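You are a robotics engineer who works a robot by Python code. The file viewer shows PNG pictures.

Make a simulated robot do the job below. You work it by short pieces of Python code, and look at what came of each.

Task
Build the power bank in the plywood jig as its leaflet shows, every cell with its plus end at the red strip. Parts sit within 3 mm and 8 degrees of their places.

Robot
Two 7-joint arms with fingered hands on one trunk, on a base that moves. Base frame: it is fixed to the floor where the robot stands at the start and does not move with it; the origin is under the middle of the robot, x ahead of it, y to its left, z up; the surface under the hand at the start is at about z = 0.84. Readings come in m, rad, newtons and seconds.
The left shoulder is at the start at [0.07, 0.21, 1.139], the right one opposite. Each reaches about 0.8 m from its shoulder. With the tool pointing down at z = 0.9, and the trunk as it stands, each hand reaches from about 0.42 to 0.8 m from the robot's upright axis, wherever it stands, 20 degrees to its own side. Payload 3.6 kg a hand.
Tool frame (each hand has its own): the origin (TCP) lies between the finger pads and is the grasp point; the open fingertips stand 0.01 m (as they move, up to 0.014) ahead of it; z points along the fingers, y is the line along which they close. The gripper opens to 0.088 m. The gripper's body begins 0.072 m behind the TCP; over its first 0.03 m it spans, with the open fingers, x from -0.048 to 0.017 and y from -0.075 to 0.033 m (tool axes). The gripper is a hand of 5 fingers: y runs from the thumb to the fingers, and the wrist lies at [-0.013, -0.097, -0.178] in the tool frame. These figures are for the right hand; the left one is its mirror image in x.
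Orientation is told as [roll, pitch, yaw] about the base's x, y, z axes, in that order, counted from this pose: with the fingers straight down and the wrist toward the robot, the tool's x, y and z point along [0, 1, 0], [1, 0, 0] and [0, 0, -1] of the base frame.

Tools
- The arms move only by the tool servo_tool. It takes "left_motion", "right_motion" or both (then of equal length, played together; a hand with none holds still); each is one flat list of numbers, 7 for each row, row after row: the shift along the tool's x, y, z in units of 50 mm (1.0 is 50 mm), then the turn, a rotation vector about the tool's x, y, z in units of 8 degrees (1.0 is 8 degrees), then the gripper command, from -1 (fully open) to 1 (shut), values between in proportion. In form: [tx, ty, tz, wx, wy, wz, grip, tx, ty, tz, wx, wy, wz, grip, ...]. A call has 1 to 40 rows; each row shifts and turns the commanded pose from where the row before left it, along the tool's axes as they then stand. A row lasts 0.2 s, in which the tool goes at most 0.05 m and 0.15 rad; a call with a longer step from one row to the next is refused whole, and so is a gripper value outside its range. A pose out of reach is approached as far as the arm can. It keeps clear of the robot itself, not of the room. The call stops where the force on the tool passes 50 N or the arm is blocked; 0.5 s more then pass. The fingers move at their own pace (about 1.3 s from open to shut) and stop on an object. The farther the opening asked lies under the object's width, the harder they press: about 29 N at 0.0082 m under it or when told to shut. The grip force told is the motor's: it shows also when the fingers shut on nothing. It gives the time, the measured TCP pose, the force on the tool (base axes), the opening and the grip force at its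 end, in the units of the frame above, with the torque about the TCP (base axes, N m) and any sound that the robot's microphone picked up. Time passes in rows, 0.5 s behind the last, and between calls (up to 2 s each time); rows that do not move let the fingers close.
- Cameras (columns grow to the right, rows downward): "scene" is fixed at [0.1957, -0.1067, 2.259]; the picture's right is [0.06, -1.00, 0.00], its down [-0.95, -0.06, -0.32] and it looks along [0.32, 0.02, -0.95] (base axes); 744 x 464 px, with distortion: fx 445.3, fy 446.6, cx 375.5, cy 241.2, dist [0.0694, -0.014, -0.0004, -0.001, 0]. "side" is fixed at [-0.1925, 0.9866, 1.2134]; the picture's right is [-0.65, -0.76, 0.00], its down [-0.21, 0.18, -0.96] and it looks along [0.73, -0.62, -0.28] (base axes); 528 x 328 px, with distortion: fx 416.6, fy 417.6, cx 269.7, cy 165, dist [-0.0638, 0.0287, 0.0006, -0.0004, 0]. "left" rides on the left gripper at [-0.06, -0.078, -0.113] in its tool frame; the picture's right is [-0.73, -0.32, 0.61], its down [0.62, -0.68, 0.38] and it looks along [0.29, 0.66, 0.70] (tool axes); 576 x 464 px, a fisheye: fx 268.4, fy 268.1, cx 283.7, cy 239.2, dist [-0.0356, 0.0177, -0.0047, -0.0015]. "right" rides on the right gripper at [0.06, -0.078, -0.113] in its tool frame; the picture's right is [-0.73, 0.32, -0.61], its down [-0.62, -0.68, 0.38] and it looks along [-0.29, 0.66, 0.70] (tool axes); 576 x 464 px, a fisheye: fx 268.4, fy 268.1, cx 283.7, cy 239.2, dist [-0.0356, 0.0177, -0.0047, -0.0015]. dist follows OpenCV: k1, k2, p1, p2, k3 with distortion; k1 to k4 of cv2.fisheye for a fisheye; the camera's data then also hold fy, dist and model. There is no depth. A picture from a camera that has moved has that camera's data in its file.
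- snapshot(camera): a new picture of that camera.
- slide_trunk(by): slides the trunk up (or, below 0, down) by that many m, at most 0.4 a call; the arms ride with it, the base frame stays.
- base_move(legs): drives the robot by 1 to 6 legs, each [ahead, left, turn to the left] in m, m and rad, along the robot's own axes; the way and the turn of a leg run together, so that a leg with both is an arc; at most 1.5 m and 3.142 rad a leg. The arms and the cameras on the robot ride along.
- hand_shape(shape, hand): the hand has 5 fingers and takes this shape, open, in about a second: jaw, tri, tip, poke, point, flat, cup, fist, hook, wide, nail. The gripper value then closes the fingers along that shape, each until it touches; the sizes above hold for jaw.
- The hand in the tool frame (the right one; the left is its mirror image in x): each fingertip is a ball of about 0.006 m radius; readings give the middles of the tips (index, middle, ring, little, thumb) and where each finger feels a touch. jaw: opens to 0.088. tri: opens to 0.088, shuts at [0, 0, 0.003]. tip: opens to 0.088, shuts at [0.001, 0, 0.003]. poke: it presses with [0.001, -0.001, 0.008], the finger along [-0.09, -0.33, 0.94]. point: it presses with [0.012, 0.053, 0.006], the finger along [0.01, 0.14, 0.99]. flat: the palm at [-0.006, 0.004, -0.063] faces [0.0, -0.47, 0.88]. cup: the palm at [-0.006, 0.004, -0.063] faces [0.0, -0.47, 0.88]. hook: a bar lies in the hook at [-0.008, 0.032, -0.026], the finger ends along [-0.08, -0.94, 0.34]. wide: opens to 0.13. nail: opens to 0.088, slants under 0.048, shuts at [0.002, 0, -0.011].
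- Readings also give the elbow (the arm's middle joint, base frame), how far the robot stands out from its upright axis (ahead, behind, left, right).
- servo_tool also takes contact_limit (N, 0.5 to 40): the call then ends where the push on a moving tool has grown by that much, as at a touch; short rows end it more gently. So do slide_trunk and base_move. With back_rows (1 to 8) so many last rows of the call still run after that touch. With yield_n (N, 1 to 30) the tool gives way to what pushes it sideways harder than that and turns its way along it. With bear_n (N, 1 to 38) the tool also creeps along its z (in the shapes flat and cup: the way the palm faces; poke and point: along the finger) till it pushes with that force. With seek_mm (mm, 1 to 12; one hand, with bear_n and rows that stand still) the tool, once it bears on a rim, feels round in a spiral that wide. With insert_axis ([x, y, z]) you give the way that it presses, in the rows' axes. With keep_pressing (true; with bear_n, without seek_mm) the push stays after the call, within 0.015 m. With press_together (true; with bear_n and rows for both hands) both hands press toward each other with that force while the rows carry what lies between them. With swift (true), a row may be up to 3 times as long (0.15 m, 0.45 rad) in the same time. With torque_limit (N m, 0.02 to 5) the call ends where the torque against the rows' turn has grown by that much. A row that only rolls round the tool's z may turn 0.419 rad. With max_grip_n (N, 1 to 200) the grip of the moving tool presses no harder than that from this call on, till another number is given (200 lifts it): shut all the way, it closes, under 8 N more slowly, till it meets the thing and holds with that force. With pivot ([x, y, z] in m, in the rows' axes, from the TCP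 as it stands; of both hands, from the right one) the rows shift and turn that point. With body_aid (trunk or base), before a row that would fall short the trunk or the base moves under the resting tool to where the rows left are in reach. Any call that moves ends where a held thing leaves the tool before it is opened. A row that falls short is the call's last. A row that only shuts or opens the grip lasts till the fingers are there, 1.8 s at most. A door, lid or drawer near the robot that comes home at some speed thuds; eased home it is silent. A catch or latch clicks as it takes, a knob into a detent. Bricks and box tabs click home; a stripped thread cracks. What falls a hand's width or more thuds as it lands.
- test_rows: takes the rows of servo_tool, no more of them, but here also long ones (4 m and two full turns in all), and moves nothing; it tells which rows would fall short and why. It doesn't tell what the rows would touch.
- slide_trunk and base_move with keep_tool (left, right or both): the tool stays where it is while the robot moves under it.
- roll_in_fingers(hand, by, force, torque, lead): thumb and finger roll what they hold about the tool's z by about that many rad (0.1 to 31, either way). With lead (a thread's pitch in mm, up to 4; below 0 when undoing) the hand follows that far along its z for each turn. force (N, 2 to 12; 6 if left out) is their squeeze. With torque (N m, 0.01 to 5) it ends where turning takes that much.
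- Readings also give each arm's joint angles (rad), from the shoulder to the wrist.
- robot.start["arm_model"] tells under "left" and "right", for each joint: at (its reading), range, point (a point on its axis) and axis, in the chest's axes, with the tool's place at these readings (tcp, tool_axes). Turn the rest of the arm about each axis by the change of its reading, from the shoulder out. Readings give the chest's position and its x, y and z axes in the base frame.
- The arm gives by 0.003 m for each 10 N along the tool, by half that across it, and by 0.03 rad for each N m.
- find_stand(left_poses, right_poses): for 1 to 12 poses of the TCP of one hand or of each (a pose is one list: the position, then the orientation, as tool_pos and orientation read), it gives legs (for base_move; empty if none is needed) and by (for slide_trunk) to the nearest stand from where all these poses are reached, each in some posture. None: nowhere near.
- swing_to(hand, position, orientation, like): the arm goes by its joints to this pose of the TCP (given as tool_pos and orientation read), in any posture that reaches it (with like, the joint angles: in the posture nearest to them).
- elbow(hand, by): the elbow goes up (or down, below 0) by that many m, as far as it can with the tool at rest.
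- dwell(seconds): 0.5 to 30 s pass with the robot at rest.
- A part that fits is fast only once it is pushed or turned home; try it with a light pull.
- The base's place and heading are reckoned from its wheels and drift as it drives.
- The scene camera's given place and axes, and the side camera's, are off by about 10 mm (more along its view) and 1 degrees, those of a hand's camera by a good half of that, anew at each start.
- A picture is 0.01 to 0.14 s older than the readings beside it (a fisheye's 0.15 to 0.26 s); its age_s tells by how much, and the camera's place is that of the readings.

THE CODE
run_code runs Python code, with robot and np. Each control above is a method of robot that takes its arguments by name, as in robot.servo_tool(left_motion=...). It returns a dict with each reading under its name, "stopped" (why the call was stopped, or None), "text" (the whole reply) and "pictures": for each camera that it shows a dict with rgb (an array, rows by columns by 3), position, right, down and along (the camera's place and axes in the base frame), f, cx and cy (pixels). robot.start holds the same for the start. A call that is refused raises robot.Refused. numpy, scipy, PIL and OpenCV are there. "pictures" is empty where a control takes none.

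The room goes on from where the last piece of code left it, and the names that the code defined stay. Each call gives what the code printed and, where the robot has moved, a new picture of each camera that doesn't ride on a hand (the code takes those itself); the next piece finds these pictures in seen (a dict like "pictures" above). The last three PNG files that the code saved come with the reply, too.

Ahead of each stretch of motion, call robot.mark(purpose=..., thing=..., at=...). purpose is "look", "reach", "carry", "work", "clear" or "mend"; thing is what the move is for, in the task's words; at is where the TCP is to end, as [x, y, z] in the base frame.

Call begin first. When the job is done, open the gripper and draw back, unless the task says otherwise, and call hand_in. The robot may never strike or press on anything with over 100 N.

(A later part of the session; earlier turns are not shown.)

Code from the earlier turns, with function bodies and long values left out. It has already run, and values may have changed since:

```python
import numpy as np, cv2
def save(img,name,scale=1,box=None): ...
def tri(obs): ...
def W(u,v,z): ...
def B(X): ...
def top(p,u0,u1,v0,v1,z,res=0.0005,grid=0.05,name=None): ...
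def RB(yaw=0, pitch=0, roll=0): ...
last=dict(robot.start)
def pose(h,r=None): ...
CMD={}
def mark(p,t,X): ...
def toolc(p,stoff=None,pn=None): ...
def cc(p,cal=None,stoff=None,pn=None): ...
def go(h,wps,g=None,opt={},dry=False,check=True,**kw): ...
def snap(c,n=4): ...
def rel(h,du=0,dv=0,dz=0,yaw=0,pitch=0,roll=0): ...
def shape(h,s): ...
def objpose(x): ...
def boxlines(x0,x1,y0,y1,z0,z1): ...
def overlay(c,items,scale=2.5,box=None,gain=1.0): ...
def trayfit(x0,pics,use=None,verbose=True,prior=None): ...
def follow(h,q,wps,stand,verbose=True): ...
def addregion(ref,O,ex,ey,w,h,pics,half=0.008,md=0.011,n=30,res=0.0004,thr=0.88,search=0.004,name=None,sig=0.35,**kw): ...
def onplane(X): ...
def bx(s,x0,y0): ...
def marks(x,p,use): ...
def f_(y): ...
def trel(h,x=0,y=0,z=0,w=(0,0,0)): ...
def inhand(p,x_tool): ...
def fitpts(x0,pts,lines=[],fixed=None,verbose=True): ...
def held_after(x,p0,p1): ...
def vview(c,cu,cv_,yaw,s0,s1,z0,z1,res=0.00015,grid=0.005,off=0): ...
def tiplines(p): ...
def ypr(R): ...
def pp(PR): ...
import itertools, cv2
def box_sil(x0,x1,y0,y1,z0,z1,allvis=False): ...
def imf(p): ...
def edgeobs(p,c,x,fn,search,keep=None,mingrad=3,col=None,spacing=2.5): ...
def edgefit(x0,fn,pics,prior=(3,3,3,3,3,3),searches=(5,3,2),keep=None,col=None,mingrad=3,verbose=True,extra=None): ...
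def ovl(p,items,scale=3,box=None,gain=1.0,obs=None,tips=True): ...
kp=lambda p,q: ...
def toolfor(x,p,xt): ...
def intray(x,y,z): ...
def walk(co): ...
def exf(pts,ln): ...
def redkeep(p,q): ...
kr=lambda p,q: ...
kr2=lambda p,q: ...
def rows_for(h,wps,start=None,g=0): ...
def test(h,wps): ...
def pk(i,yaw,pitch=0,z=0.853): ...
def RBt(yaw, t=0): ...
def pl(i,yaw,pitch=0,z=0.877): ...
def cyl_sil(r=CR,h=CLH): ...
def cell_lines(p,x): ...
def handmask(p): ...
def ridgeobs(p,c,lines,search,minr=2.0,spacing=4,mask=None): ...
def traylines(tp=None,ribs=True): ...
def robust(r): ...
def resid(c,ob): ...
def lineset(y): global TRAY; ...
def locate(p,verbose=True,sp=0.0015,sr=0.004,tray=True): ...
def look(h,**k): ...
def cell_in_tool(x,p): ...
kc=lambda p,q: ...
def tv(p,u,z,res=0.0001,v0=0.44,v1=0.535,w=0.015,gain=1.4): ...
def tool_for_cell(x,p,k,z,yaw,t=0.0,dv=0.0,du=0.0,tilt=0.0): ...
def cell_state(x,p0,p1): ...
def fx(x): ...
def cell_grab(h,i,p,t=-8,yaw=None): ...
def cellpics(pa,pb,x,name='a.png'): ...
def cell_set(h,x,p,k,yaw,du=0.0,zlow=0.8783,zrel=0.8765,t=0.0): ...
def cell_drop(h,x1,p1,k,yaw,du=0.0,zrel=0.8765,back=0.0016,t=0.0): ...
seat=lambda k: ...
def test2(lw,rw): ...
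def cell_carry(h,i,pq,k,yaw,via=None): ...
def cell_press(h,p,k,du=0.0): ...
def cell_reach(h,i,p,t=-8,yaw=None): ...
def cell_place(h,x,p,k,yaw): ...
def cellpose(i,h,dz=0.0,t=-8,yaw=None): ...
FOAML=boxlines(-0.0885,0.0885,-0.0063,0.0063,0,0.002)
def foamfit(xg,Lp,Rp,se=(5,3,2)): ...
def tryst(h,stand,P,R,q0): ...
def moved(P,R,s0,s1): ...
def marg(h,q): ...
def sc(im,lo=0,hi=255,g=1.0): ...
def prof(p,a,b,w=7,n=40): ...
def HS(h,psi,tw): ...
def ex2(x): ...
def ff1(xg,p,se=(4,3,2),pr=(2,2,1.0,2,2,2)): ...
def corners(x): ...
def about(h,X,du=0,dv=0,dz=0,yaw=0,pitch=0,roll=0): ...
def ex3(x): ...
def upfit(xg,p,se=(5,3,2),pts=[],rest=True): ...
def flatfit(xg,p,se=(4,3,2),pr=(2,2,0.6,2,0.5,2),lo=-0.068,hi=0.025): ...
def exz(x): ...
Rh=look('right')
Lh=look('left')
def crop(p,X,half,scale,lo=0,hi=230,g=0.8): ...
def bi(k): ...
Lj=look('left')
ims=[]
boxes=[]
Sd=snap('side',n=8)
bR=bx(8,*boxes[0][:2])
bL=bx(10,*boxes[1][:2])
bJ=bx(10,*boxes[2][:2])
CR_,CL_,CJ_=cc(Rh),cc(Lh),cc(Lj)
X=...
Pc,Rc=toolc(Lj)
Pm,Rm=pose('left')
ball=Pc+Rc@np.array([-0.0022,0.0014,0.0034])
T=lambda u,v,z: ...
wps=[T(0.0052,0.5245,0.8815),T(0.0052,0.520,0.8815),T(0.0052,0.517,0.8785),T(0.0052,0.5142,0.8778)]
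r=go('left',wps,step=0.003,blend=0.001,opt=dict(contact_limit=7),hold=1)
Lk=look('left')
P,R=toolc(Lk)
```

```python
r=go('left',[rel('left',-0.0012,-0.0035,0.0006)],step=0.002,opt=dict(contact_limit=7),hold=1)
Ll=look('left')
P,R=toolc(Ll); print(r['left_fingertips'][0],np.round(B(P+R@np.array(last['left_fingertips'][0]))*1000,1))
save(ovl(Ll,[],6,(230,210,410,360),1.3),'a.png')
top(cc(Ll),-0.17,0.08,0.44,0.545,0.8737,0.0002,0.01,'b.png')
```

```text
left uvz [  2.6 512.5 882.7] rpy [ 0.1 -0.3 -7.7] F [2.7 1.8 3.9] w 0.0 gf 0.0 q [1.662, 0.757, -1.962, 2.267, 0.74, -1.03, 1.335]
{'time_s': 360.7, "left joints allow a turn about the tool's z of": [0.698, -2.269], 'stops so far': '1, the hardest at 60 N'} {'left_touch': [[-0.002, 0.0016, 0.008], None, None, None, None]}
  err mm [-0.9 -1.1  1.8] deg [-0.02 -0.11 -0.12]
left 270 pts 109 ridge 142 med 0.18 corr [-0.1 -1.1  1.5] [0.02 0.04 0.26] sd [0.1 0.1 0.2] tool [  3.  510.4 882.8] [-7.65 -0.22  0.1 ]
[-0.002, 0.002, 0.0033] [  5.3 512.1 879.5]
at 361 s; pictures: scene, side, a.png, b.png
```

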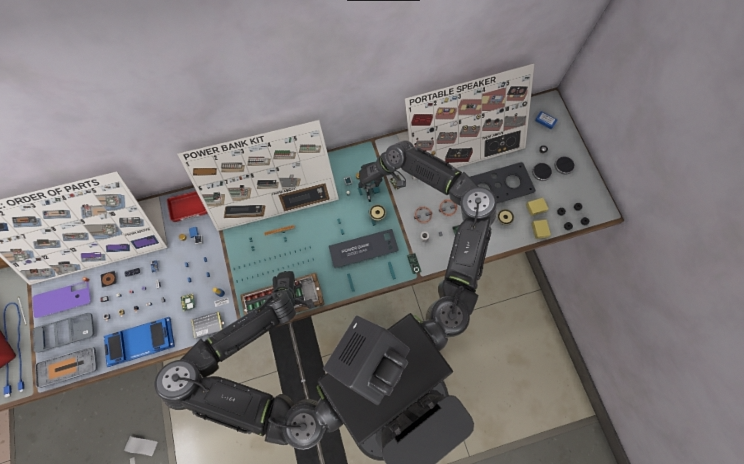

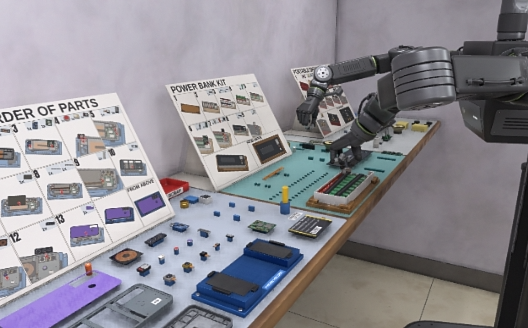

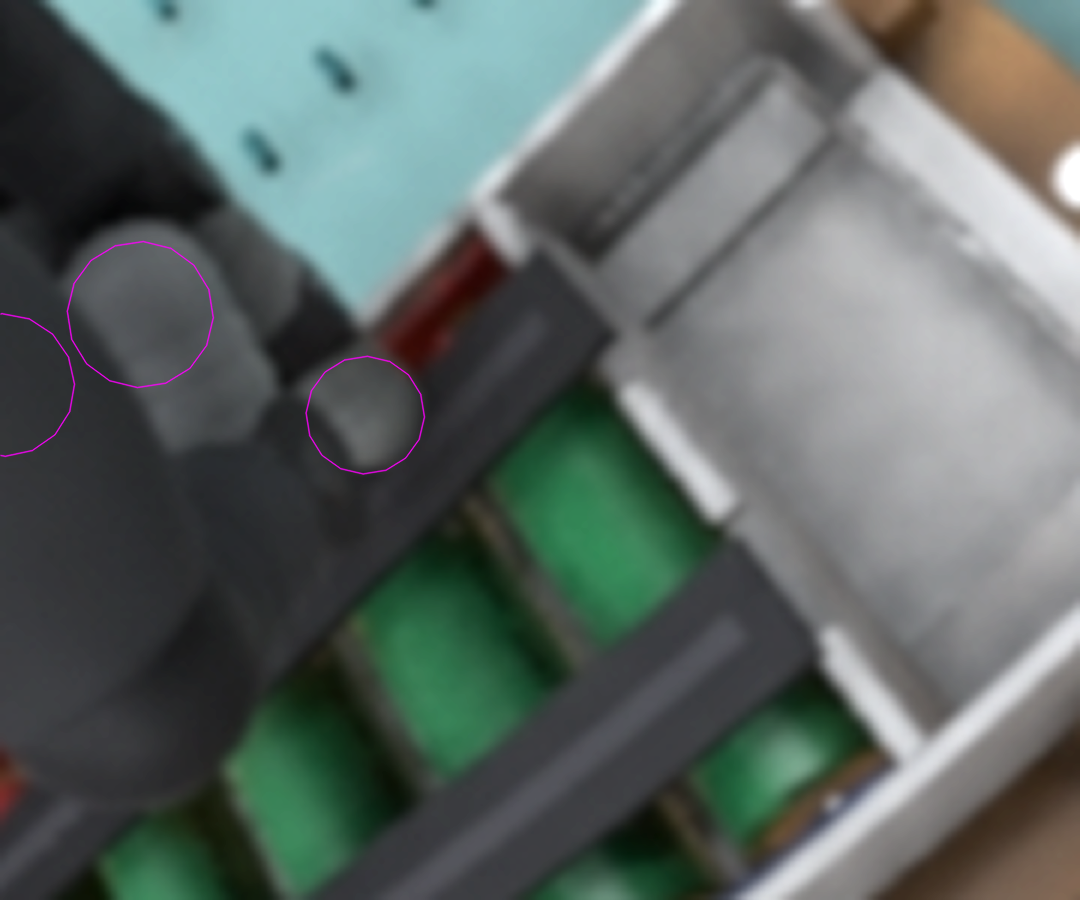

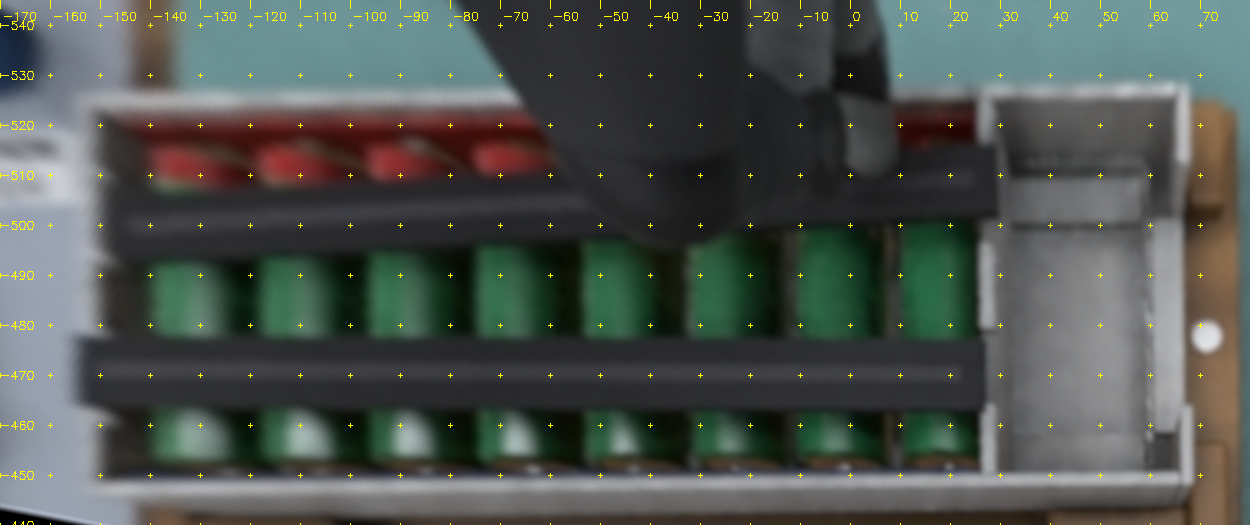

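```python
Pc,Rc=toolc(Ll); Pm,Rm=pose('left'); CMD['left']=(Pm,Rm)
ball=Pc+Rc@np.array([-0.0022,0.0014,0.0034]); print(B(ball)*1000)
T=lambda u,v,z:(Pm+W(u,v,z)-ball,Rm)
wps=[T(0.0055,0.513,0.8825),T(0.0055,0.5195,0.8825),T(0.0055,0.5195,0.8775)]
r=go('left',wps,step=0.004,blend=0.001,opt=dict(contact_limit=7),hold=1)
Lm=look('left')
P,R=toolc(Lm); print(r['left_fingertips'][0],np.round(B(P+R@np.array(last['left_fingertips'][0]))*1000,1))
save(ovl(Lm,[],6,(230,210,410,360),1.3),'a.png')
top(cc(Lm),-0.17,0.08,0.44,0.545,0.8737,0.0002,0.01,'b.png')
```

```text
[  5.38163523 511.46603812 879.40868922]
left uvz [  2.9 519.7 879.6] rpy [ 0.2 -0.2 -7.7] F [ 0.5 -0.1  0. ] w 0.0 gf 0.2 q [1.653, 0.744, -1.958, 2.234, 0.745, -1.018, 1.321]
{'time_s': 362.2, "left joints allow a turn about the tool's z of": [0.524, -2.269], 'stops so far': '1, the hardest at 60 N'} {}
  err mm [ 0.3 -0.8 -1.2] deg [-0.1   0.13  0.  ]
left 271 pts 108 ridge 142 med 0.21 corr [-0.9 -0.5  0.4] [0.03 0.07 0.16] sd [0.1 0.1 0.2] tool [  1.5 517.9 880.8] [-7.64 -0.12  0.13]
[-0.0022, 0.0017, 0.0029] [  3.9 519.3 877.9]
at 362 s; pictures: scene, side, a.png, b.png
```

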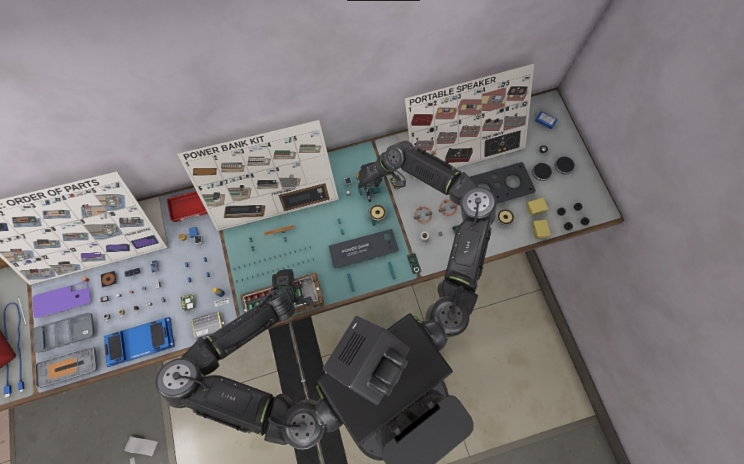

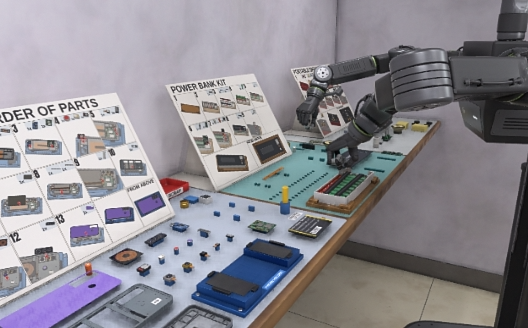

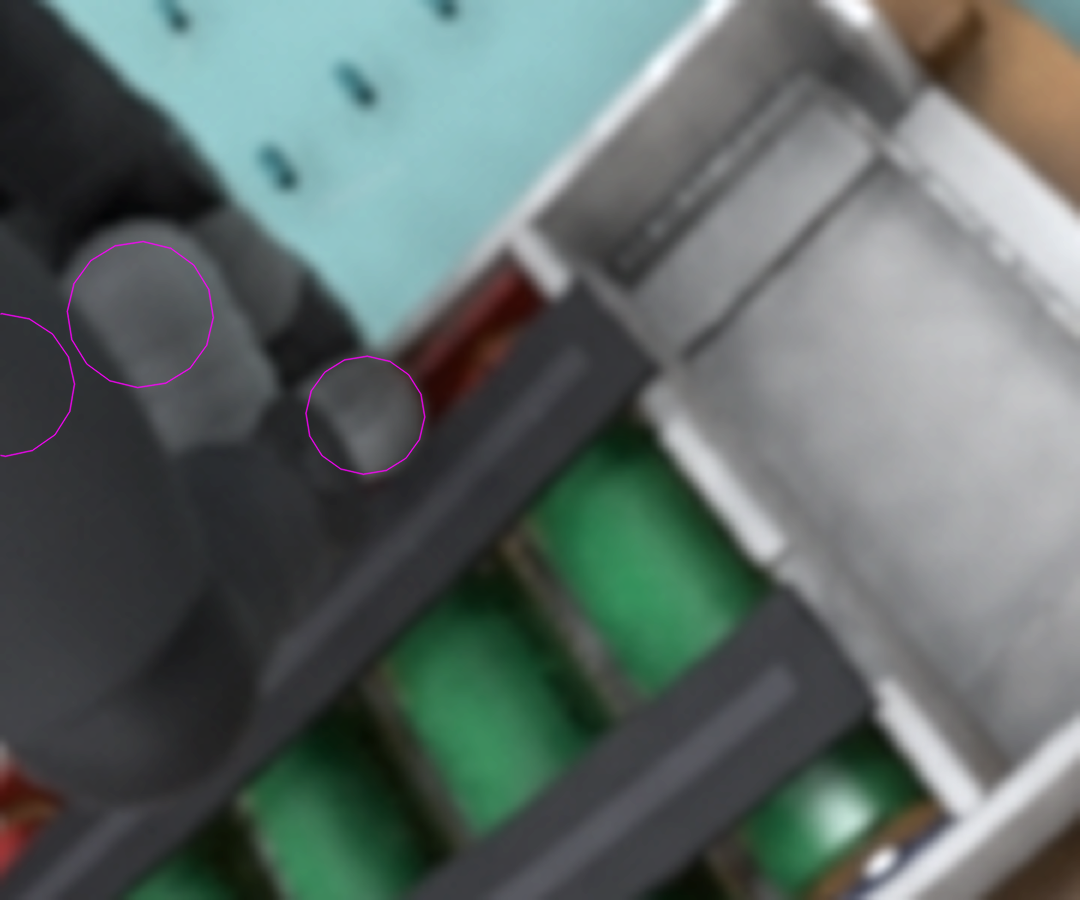

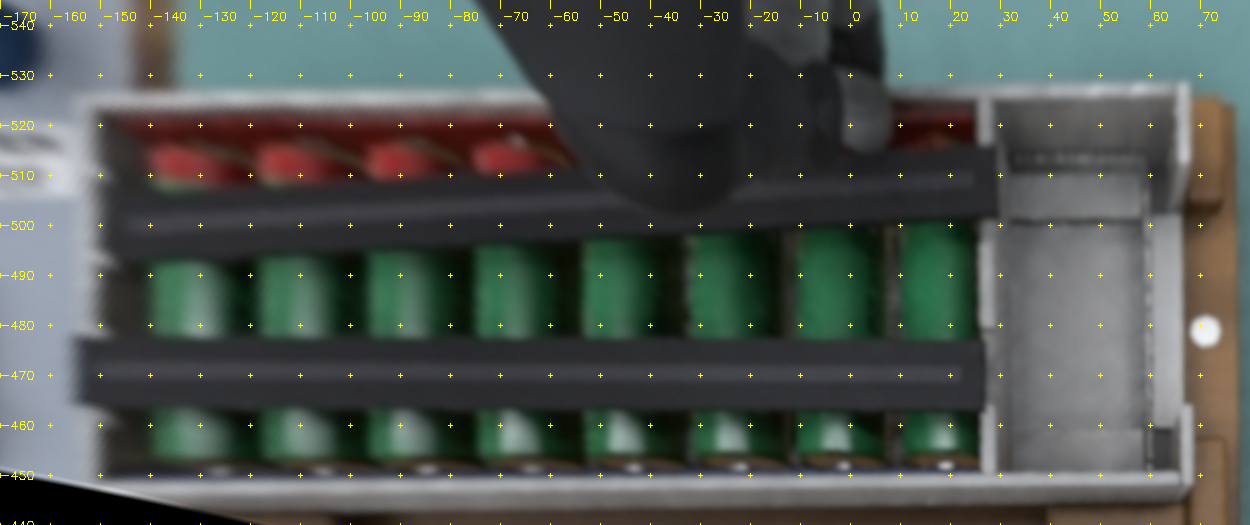

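```python
r=go('left',[rel('left',0.0005,-0.0015,-0.0012),rel('left',-0.0002,-0.0045,-0.0015)],step=0.002,blend=0.0005,opt=dict(contact_limit=5),hold=1)
Ln=look('left')
P,R=toolc(Ln); print(r['left_fingertips'][0],np.round(B(P+R@np.array(last['left_fingertips'][0]))*1000,1))
save(ovl(Ln,[],6,(230,210,410,360),1.3),'a.png')
top(cc(Ln),-0.17,0.08,0.44,0.545,0.8737,0.0002,0.01,'b.png')
```

```text
left uvz [  2.1 515.6 876.8] rpy [ 0.2 -0.2 -7.7] F [1.1 1.6 1.2] w 0.0 gf 0.0 q [1.644, 0.754, -1.962, 2.25, 0.728, -1.023, 1.33]
{'time_s': 363.5, "left joints allow a turn about the tool's z of": [0.698, -2.269], 'stops so far': '1, the hardest at 60 N'} {'left_touch': [[-0.0002, 0.0001, 0.0062], None, None, None, None]}
  err mm [-0.4 -0.5 -2.5] deg [-0.1   0.13  0.  ]
left 272 pts 107 ridge 147 med 0.19 corr [-0.9 -0.5  0.9] [-0.01  0.01  0.21] sd [0.1 0.1 0.2] tool [  1.3 513.5 877.4] [-7.64 -0.21  0.14]
[-0.0022, 0.0017, 0.0029] [  3.7 514.9 874.5]
at 364 s; pictures: scene, side, a.png, b.png
```

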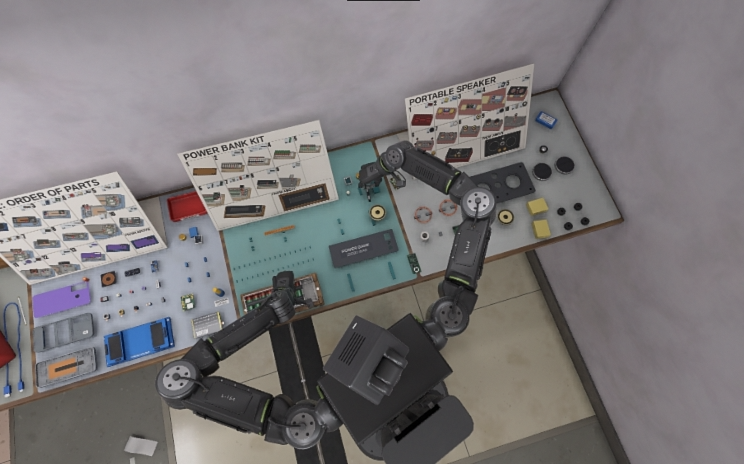

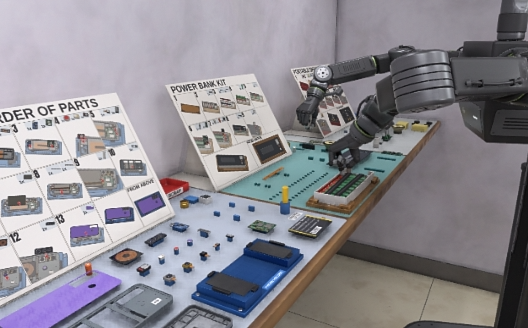

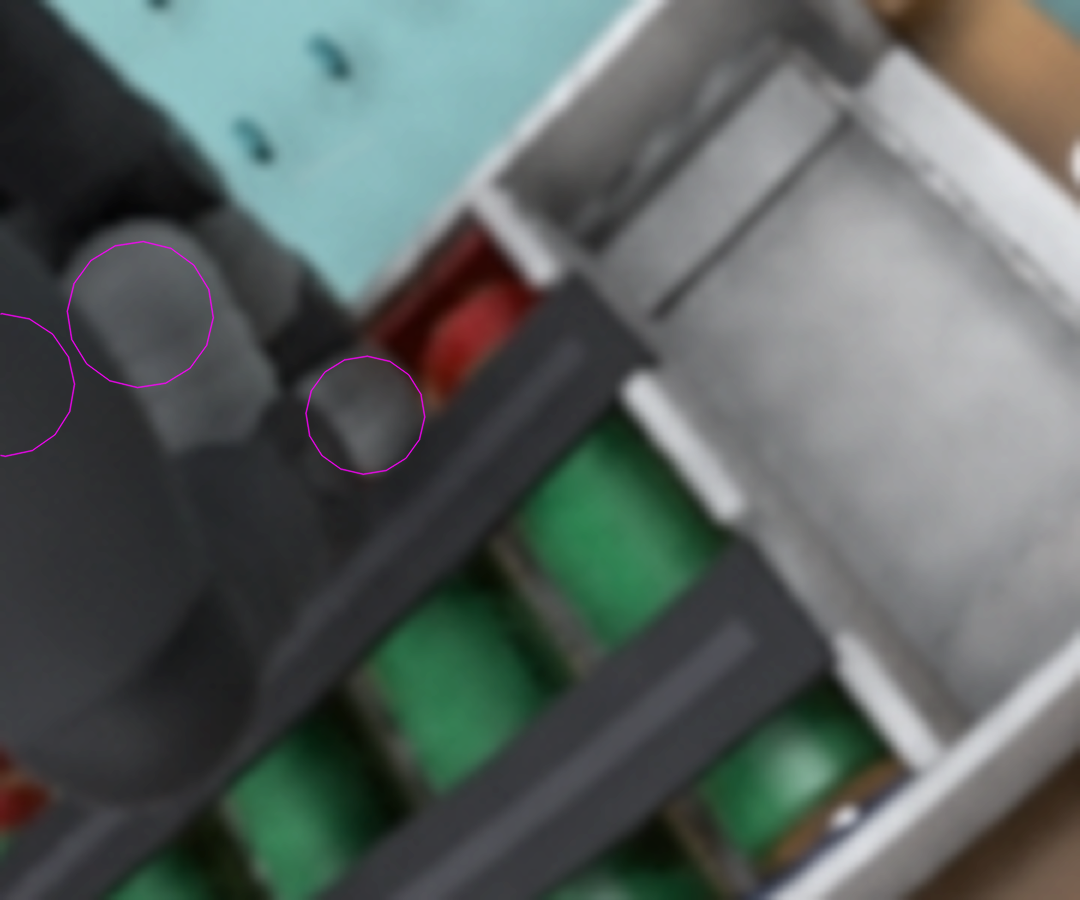

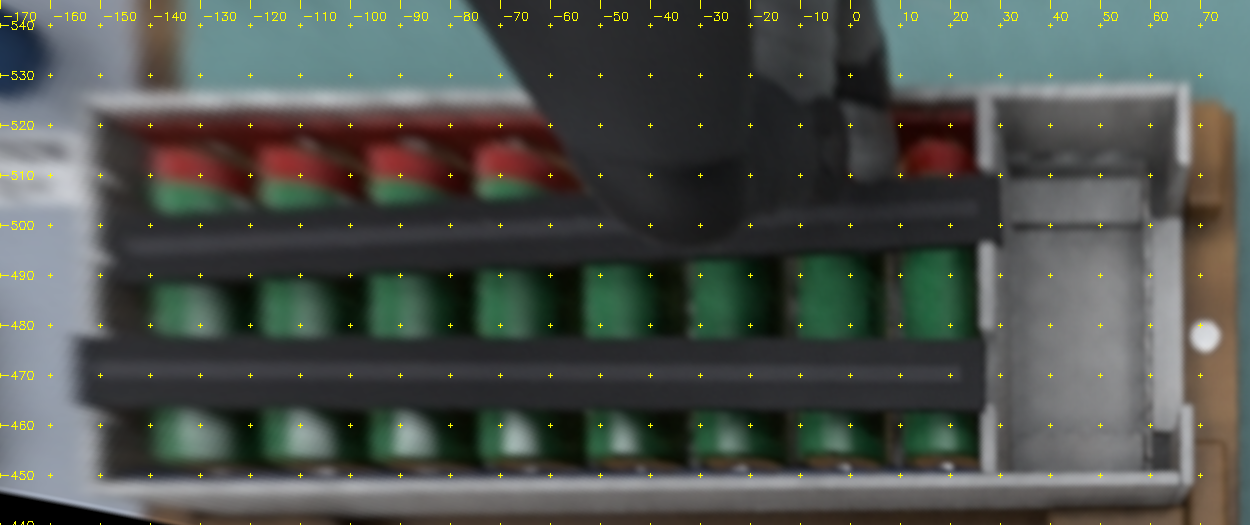

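```python
Pc,Rc=toolc(Ln); Pm,Rm=pose('left'); CMD['left']=(Pm,Rm); off=W(0.001,0.002,-0.0007)
BALL=np.array([-0.0022,0.0015,0.0032])
def TB(u,v,z,R,off): return (W(u,v,z)-R@BALL+off,R)
wps=[TB(0.003,0.516,0.889,Rm,off),TB(-0.10,0.49,0.893,RB(-75),off),TB(-0.129,0.4838,0.8845,RB(-88),off)]
mark('mend','second foam strip',wps[-1][0])
r=go('left',wps,step=0.025,blend=0.01,hold=1)
Lo=look('left')
P,R=toolc(Lo); print(r['left_fingertips'][0],np.round(B(P+R@np.array(last['left_fingertips'][0]))*1000,1))
save(ovl(Lo,[],4,(180,130,460,380),1.3),'a.png')
top(cc(Lo),-0.17,0.08,0.44,0.545,0.8737,0.0002,0.01,'b.png')
```

```text
left uvz [-128.6  487.6  888. ] rpy [  0.   -0.3 -87.8] F [0.  0.3 0.5] w 0.0 gf 0.1 q [1.6, 0.995, -1.857, 1.693, 2.222, -1.117, -1.412]
{'time_s': 366.9, "left joints allow a turn about the tool's z of": [1.047, -3.84], 'stops so far': '1, the hardest at 60 N'} {}
  err mm [ 1.  -0.4  1. ] deg [ 0.01 -0.34  0.16]
left 273 pts 6 ridge 70 med 0.17 corr [-0.  -1.4  0.7] [ 0.1  -0.05  0.48] sd [0.1 0.2 0.3] tool [-128.5  486.2  888.2] [-87.65  -0.11   0.16]
[-0.0017, -0.0017, 0.0018] [-130.1  484.4  886.4]
at 367 s; pictures: scene, side, a.png, b.png
```

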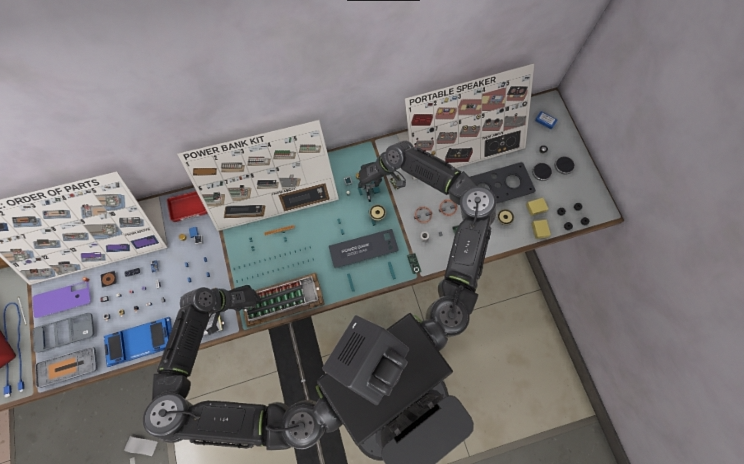

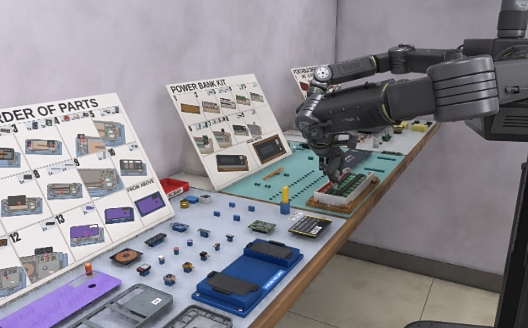

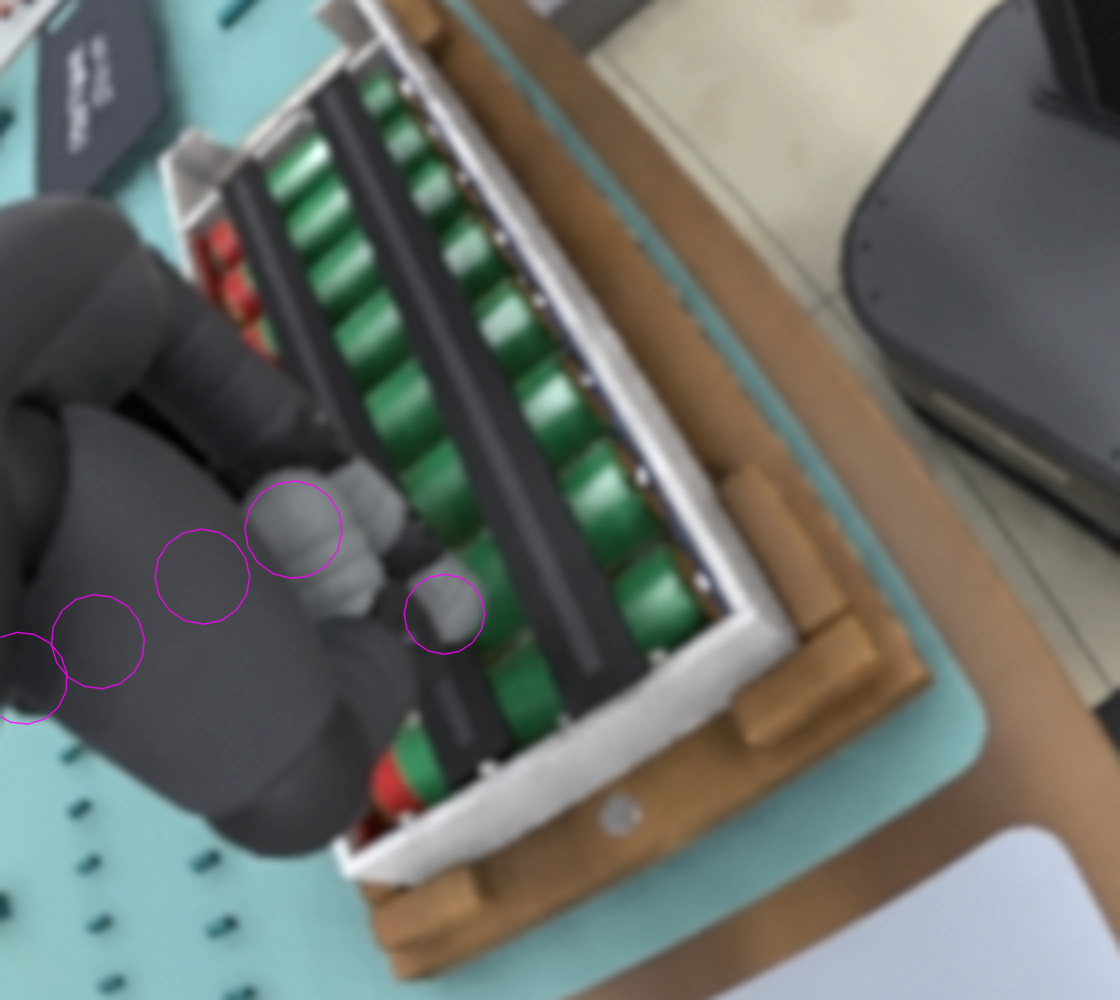

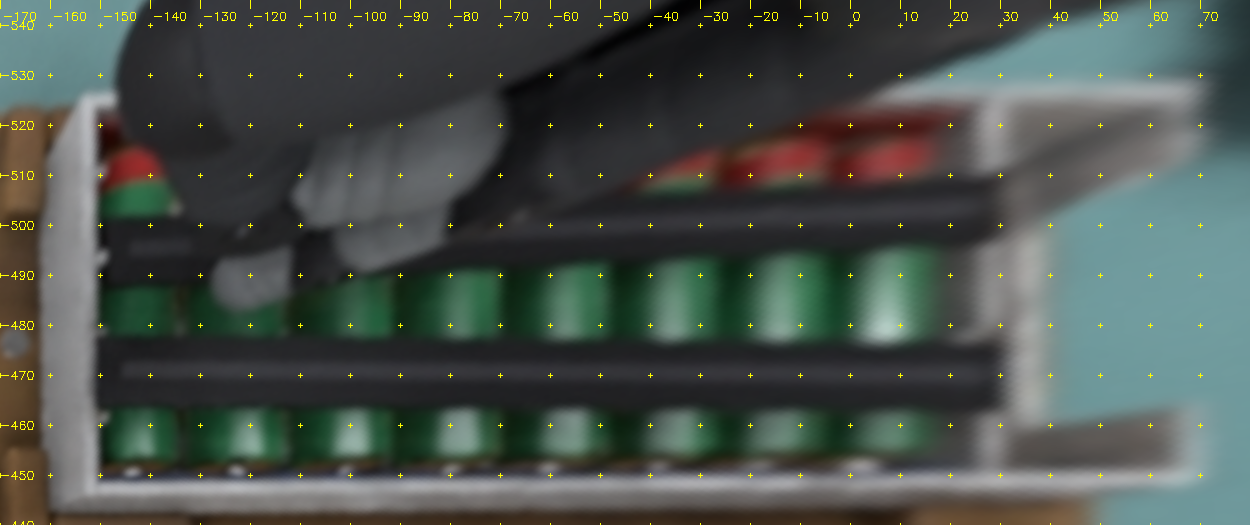

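```python
Pc,Rc=toolc(Lo); Pm,Rm=pose('left'); CMD['left']=(Pm,Rm)
ball=Pc+Rc@np.array(last['left_fingertips'][0])
T=lambda u,v,z:(Pm+W(u,v,z)-ball,Rm)
wps=[T(-0.130,0.4832,0.880),T(-0.130,0.4832,0.8765),T(-0.130,0.489,0.8762)]
r=go('left',wps,step=0.003,blend=0.001,opt=dict(contact_limit=5),hold=1)
Lp=look('left')
P,R=toolc(Lp); print(r['left_fingertips'][0],np.round(B(P+R@np.array(last['left_fingertips'][0]))*1000,1))
save(ovl(Lp,[],8,(250,240,390,360),1.5),'a.png')
top(cc(Lp),-0.17,0.08,0.44,0.545,0.8737,0.0002,0.01,'b.png')
```

```text
left uvz [-128.2  493.2  876.1] rpy [  0.1  -0.2 -87.8] F [ 0.1  0.4 -0.3] w 0.0 gf 0.0 q [1.574, 0.972, -1.854, 1.662, 2.218, -1.107, -1.426]
{'time_s': 368.8, "left joints allow a turn about the tool's z of": [1.047, -0.873], 'stops so far': '1, the hardest at 60 N'} {}
  err mm [ 0.2  1.1 -1.7] deg [0.05 0.17 0.06]
left 274 pts 5 ridge 73 med 0.14 corr [-0.  -1.5 -0.5] [ 0.26 -0.02  0.27] sd [0.1 0.1 0.3] tool [-129.2  490.7  877.8] [-87.85   0.02   0.1 ]
[-0.0017, -0.0017, 0.0018] [-130.9  488.9  876. ]
at 369 s; pictures: scene, side, a.png, b.png
```

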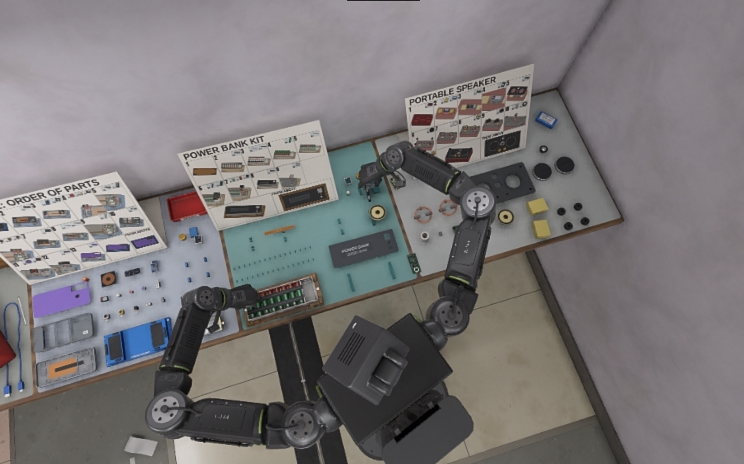

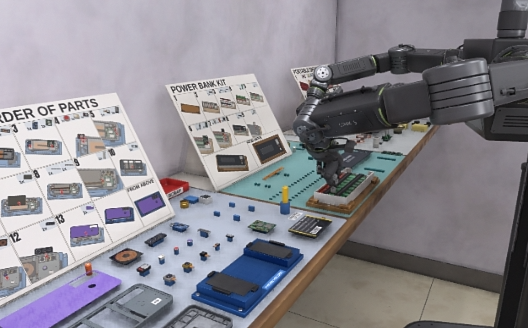

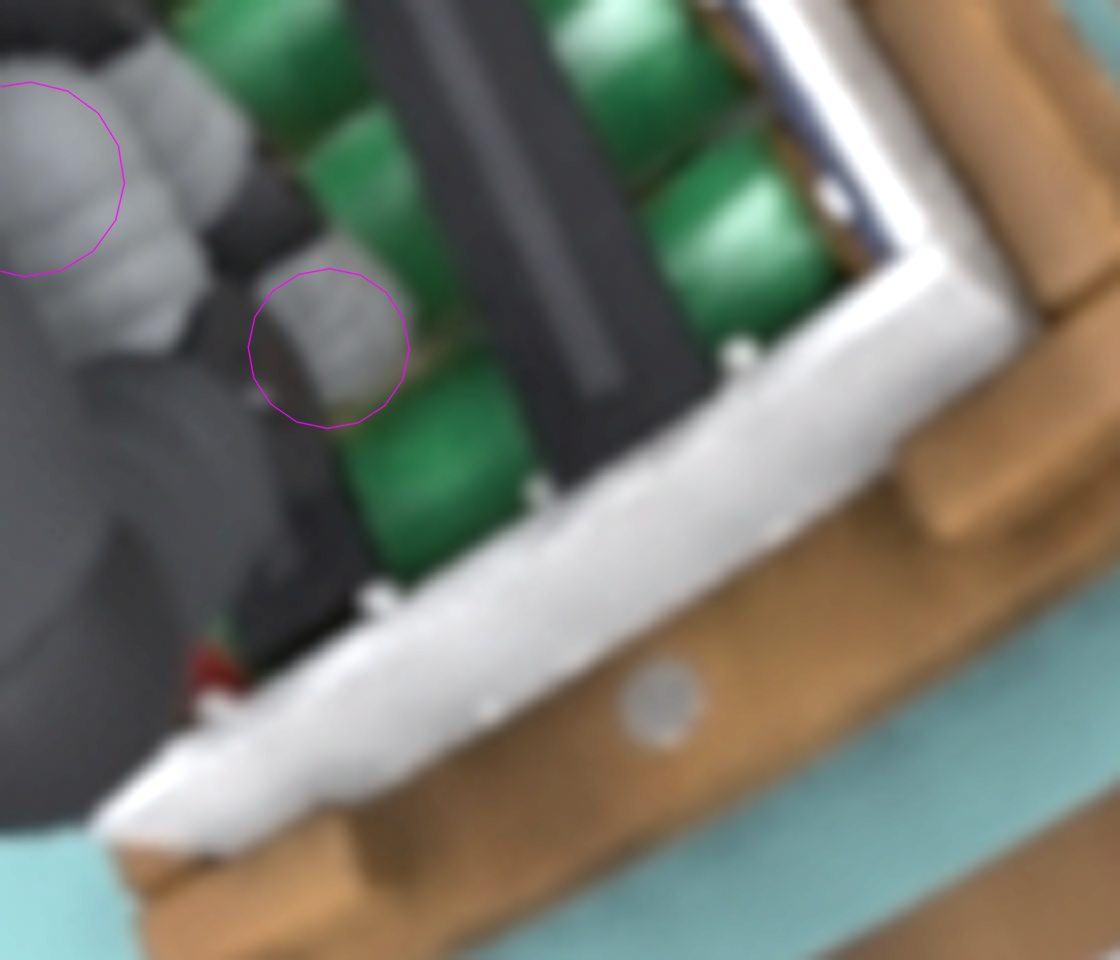

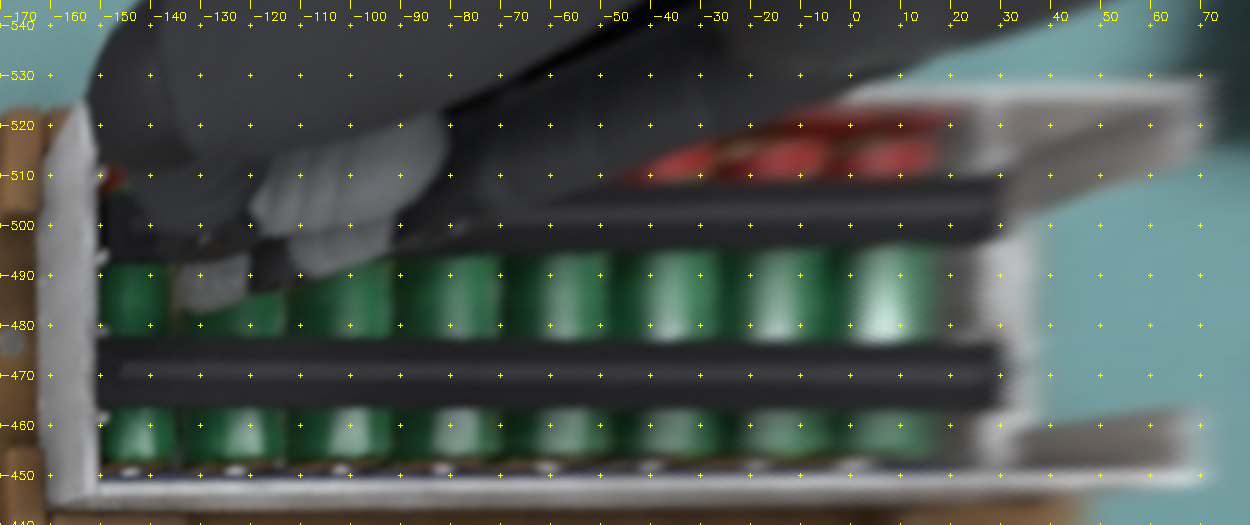

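```python
Pc,Rc=toolc(Lp); Pm,Rm=CMD['left']
ball=Pc+Rc@np.array(last['left_fingertips'][0])
T=lambda u,v,z:(Pm+W(u,v,z)-ball,Rm)
r=go('left',[T(-0.1309,0.4906,0.876)],step=0.003,hold=1)
Lq=look('left')
top(cc(Lq),-0.17,0.08,0.44,0.545,0.8737,0.0002,0.01,'a.png')
save(ovl(Lq,[],8,(250,240,390,360),1.5),'b.png')
P,R=toolc(Lq); print(r['left_fingertips'][0],np.round(B(P+R@np.array(last['left_fingertips'][0]))*1000,1))
```

```text
left uvz [-129.8  492.4  878.2] rpy [  0.1  -0.2 -87.8] F [-0.5 -0.3 -0.2] w 0.0 gf 0.1 q [1.576, 0.97, -1.852, 1.658, 2.218, -1.11, -1.428]
{'time_s': 369.4, "left joints allow a turn about the tool's z of": [1.047, -0.873], 'stops so far': '1, the hardest at 60 N'} {}
  err mm [-1.4 -1.4  0.4] deg [0.05 0.17 0.06]
left 275 pts 5 ridge 73 med 0.15 corr [-1.7 -1.1 -0. ] [ 0.22 -0.05  0.24] sd [0.1 0.1 0.3] tool [-129.7  490.9  878.2] [-87.8    0.04   0.23]
[-0.0017, -0.0017, 0.0018] [-131.4  489.2  876.4]
at 369 s; pictures: scene, side, a.png, b.png
```

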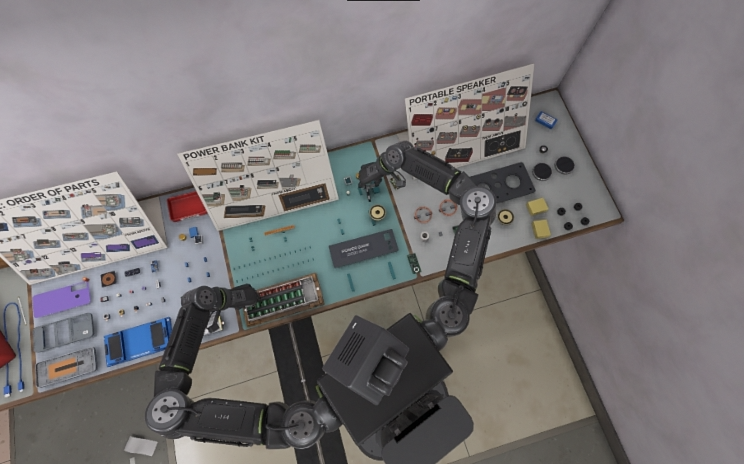

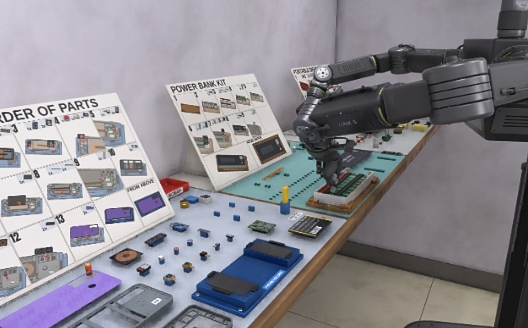

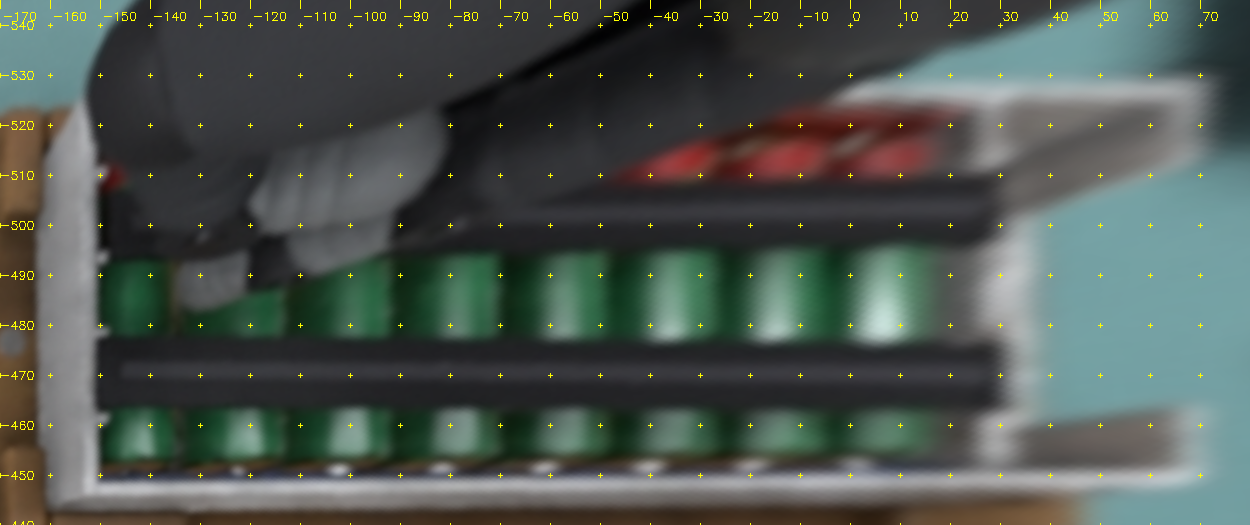

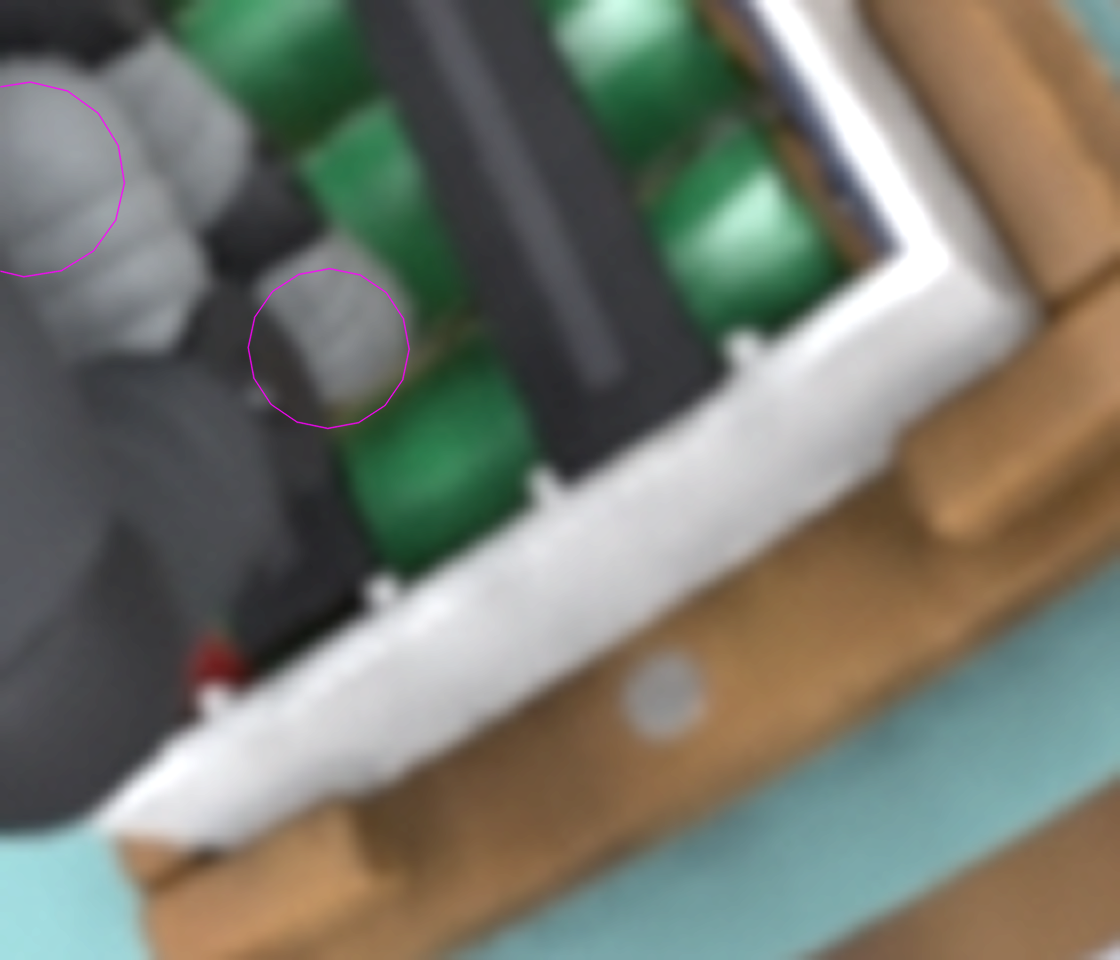

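```python
r=go('left',[rel('left',0,0.0012,-0.0003)],step=0.003,hold=1)
Lr=look('left')
P,R=toolc(Lr); ball=P+R@np.array(last['left_fingertips'][0]); print(np.round(B(ball)*1000,1))
top(cc(Lr),-0.17,-0.08,0.44,0.545,0.8737,0.00012,0.01,'a.png')
```

```text
left uvz [-129.   495.1  877.3] rpy [  0.1  -0.2 -87.8] F [0.4 1.  0. ] w 0.0 gf 0.1 q [1.573, 0.965, -1.852, 1.649, 2.22, -1.112, -1.429]
{'time_s': 370.1, "left joints allow a turn about the tool's z of": [1.047, -0.873], 'stops so far': '1, the hardest at 60 N'} {}
  err mm [-0.5  0.  -0.2] deg [0.05 0.17 0.06]
left 276 pts 5 ridge 75 med 0.18 corr [-0.7 -0.1  0.8] [ 0.27 -0.01  0.29] sd [0.1 0.1 0.3] tool [-129.7  493.   877.8] [-87.85  -0.01   0.17]
[-131.4  491.3  876. ]
at 370 s; pictures: scene, side, a.png
```

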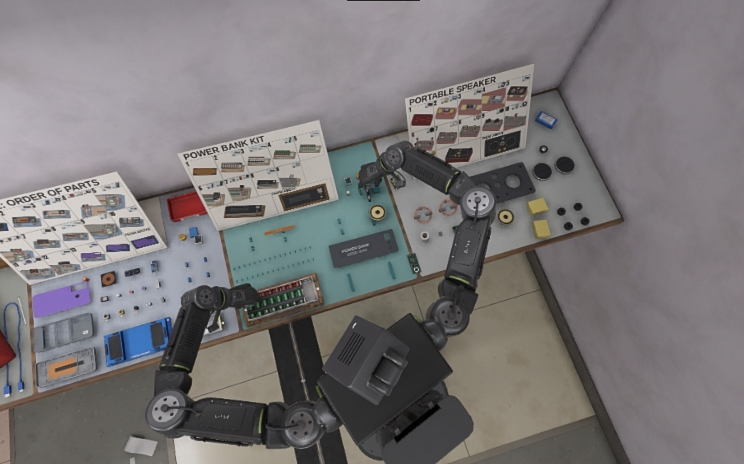

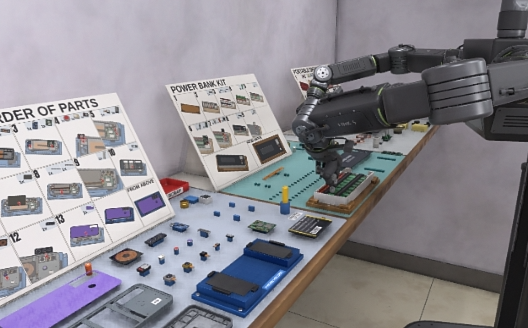

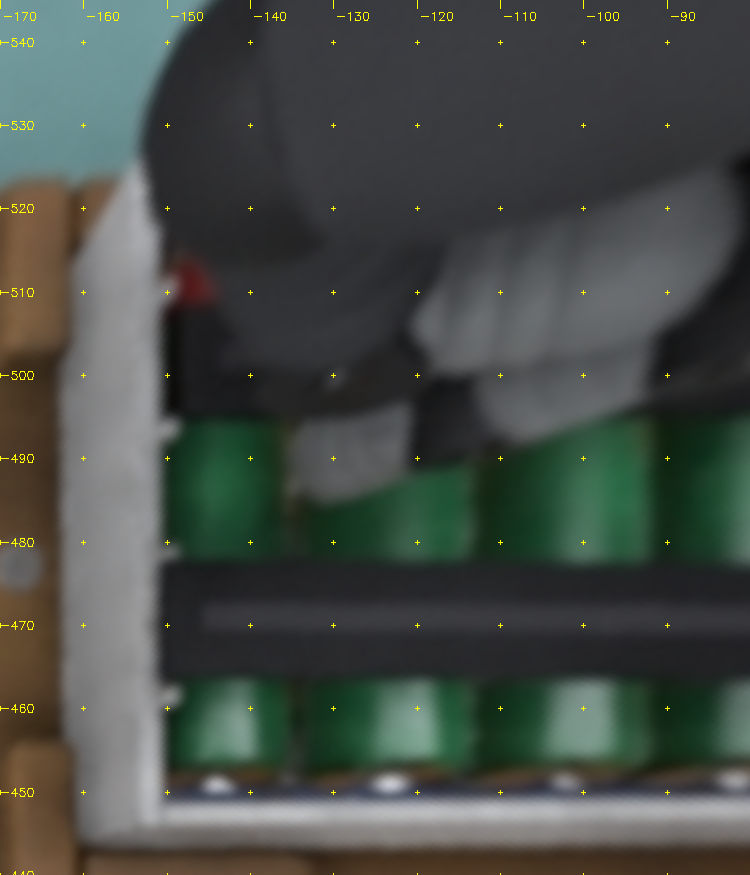

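```python
Pm,Rm=CMD['left']
T=lambda u,v,z:(Pm+W(u,v,z)-ball,Rm)
r=go('left',[T(-0.1314,0.4885,0.888),T(-0.160,0.472,0.888),T(-0.161,0.4705,0.8818)],step=0.012,blend=0.004,hold=1)
Ls=look('left')
P,R=toolc(Ls); ball=P+R@np.array(last['left_fingertips'][0]); print(last['left_fingertips'][0],np.round(B(ball)*1000,1))
top(cc(Ls),-0.17,-0.08,0.44,0.545,0.8737,0.00012,0.01,'a.png')
Sd=snap('side',n=8); save(sc(Sd['rgb'],0,230,0.8),'c.png',14,(305,160,385,210))
```

```text
left uvz [-159.3  474.8  883.5] rpy [  0.2  -0.2 -88. ] F [-0.1  0.4  0. ] w 0.0 gf 0.1 q [1.569, 1.056, -1.827, 1.663, 2.217, -1.173, -1.48]
{'time_s': 371.8, "left joints allow a turn about the tool's z of": [0.873, -3.84], 'stops so far': '1, the hardest at 60 N'} {}
  err mm [-1.2  0.6  0.2] deg [ 0.17  0.18 -0.11]
left 277 pts 8 ridge 53 med 0.15 corr [-0.  -1.7  2. ] [ 0.16 -0.15  0.2 ] sd [0.2 0.2 0.3] tool [-159.3  473.8  884.7] [-87.88  -0.07   0.24]
[-0.0017, -0.0017, 0.0018] [-161.   472.   882.9]
at 372 s; pictures: scene, side, a.png, c.png
```

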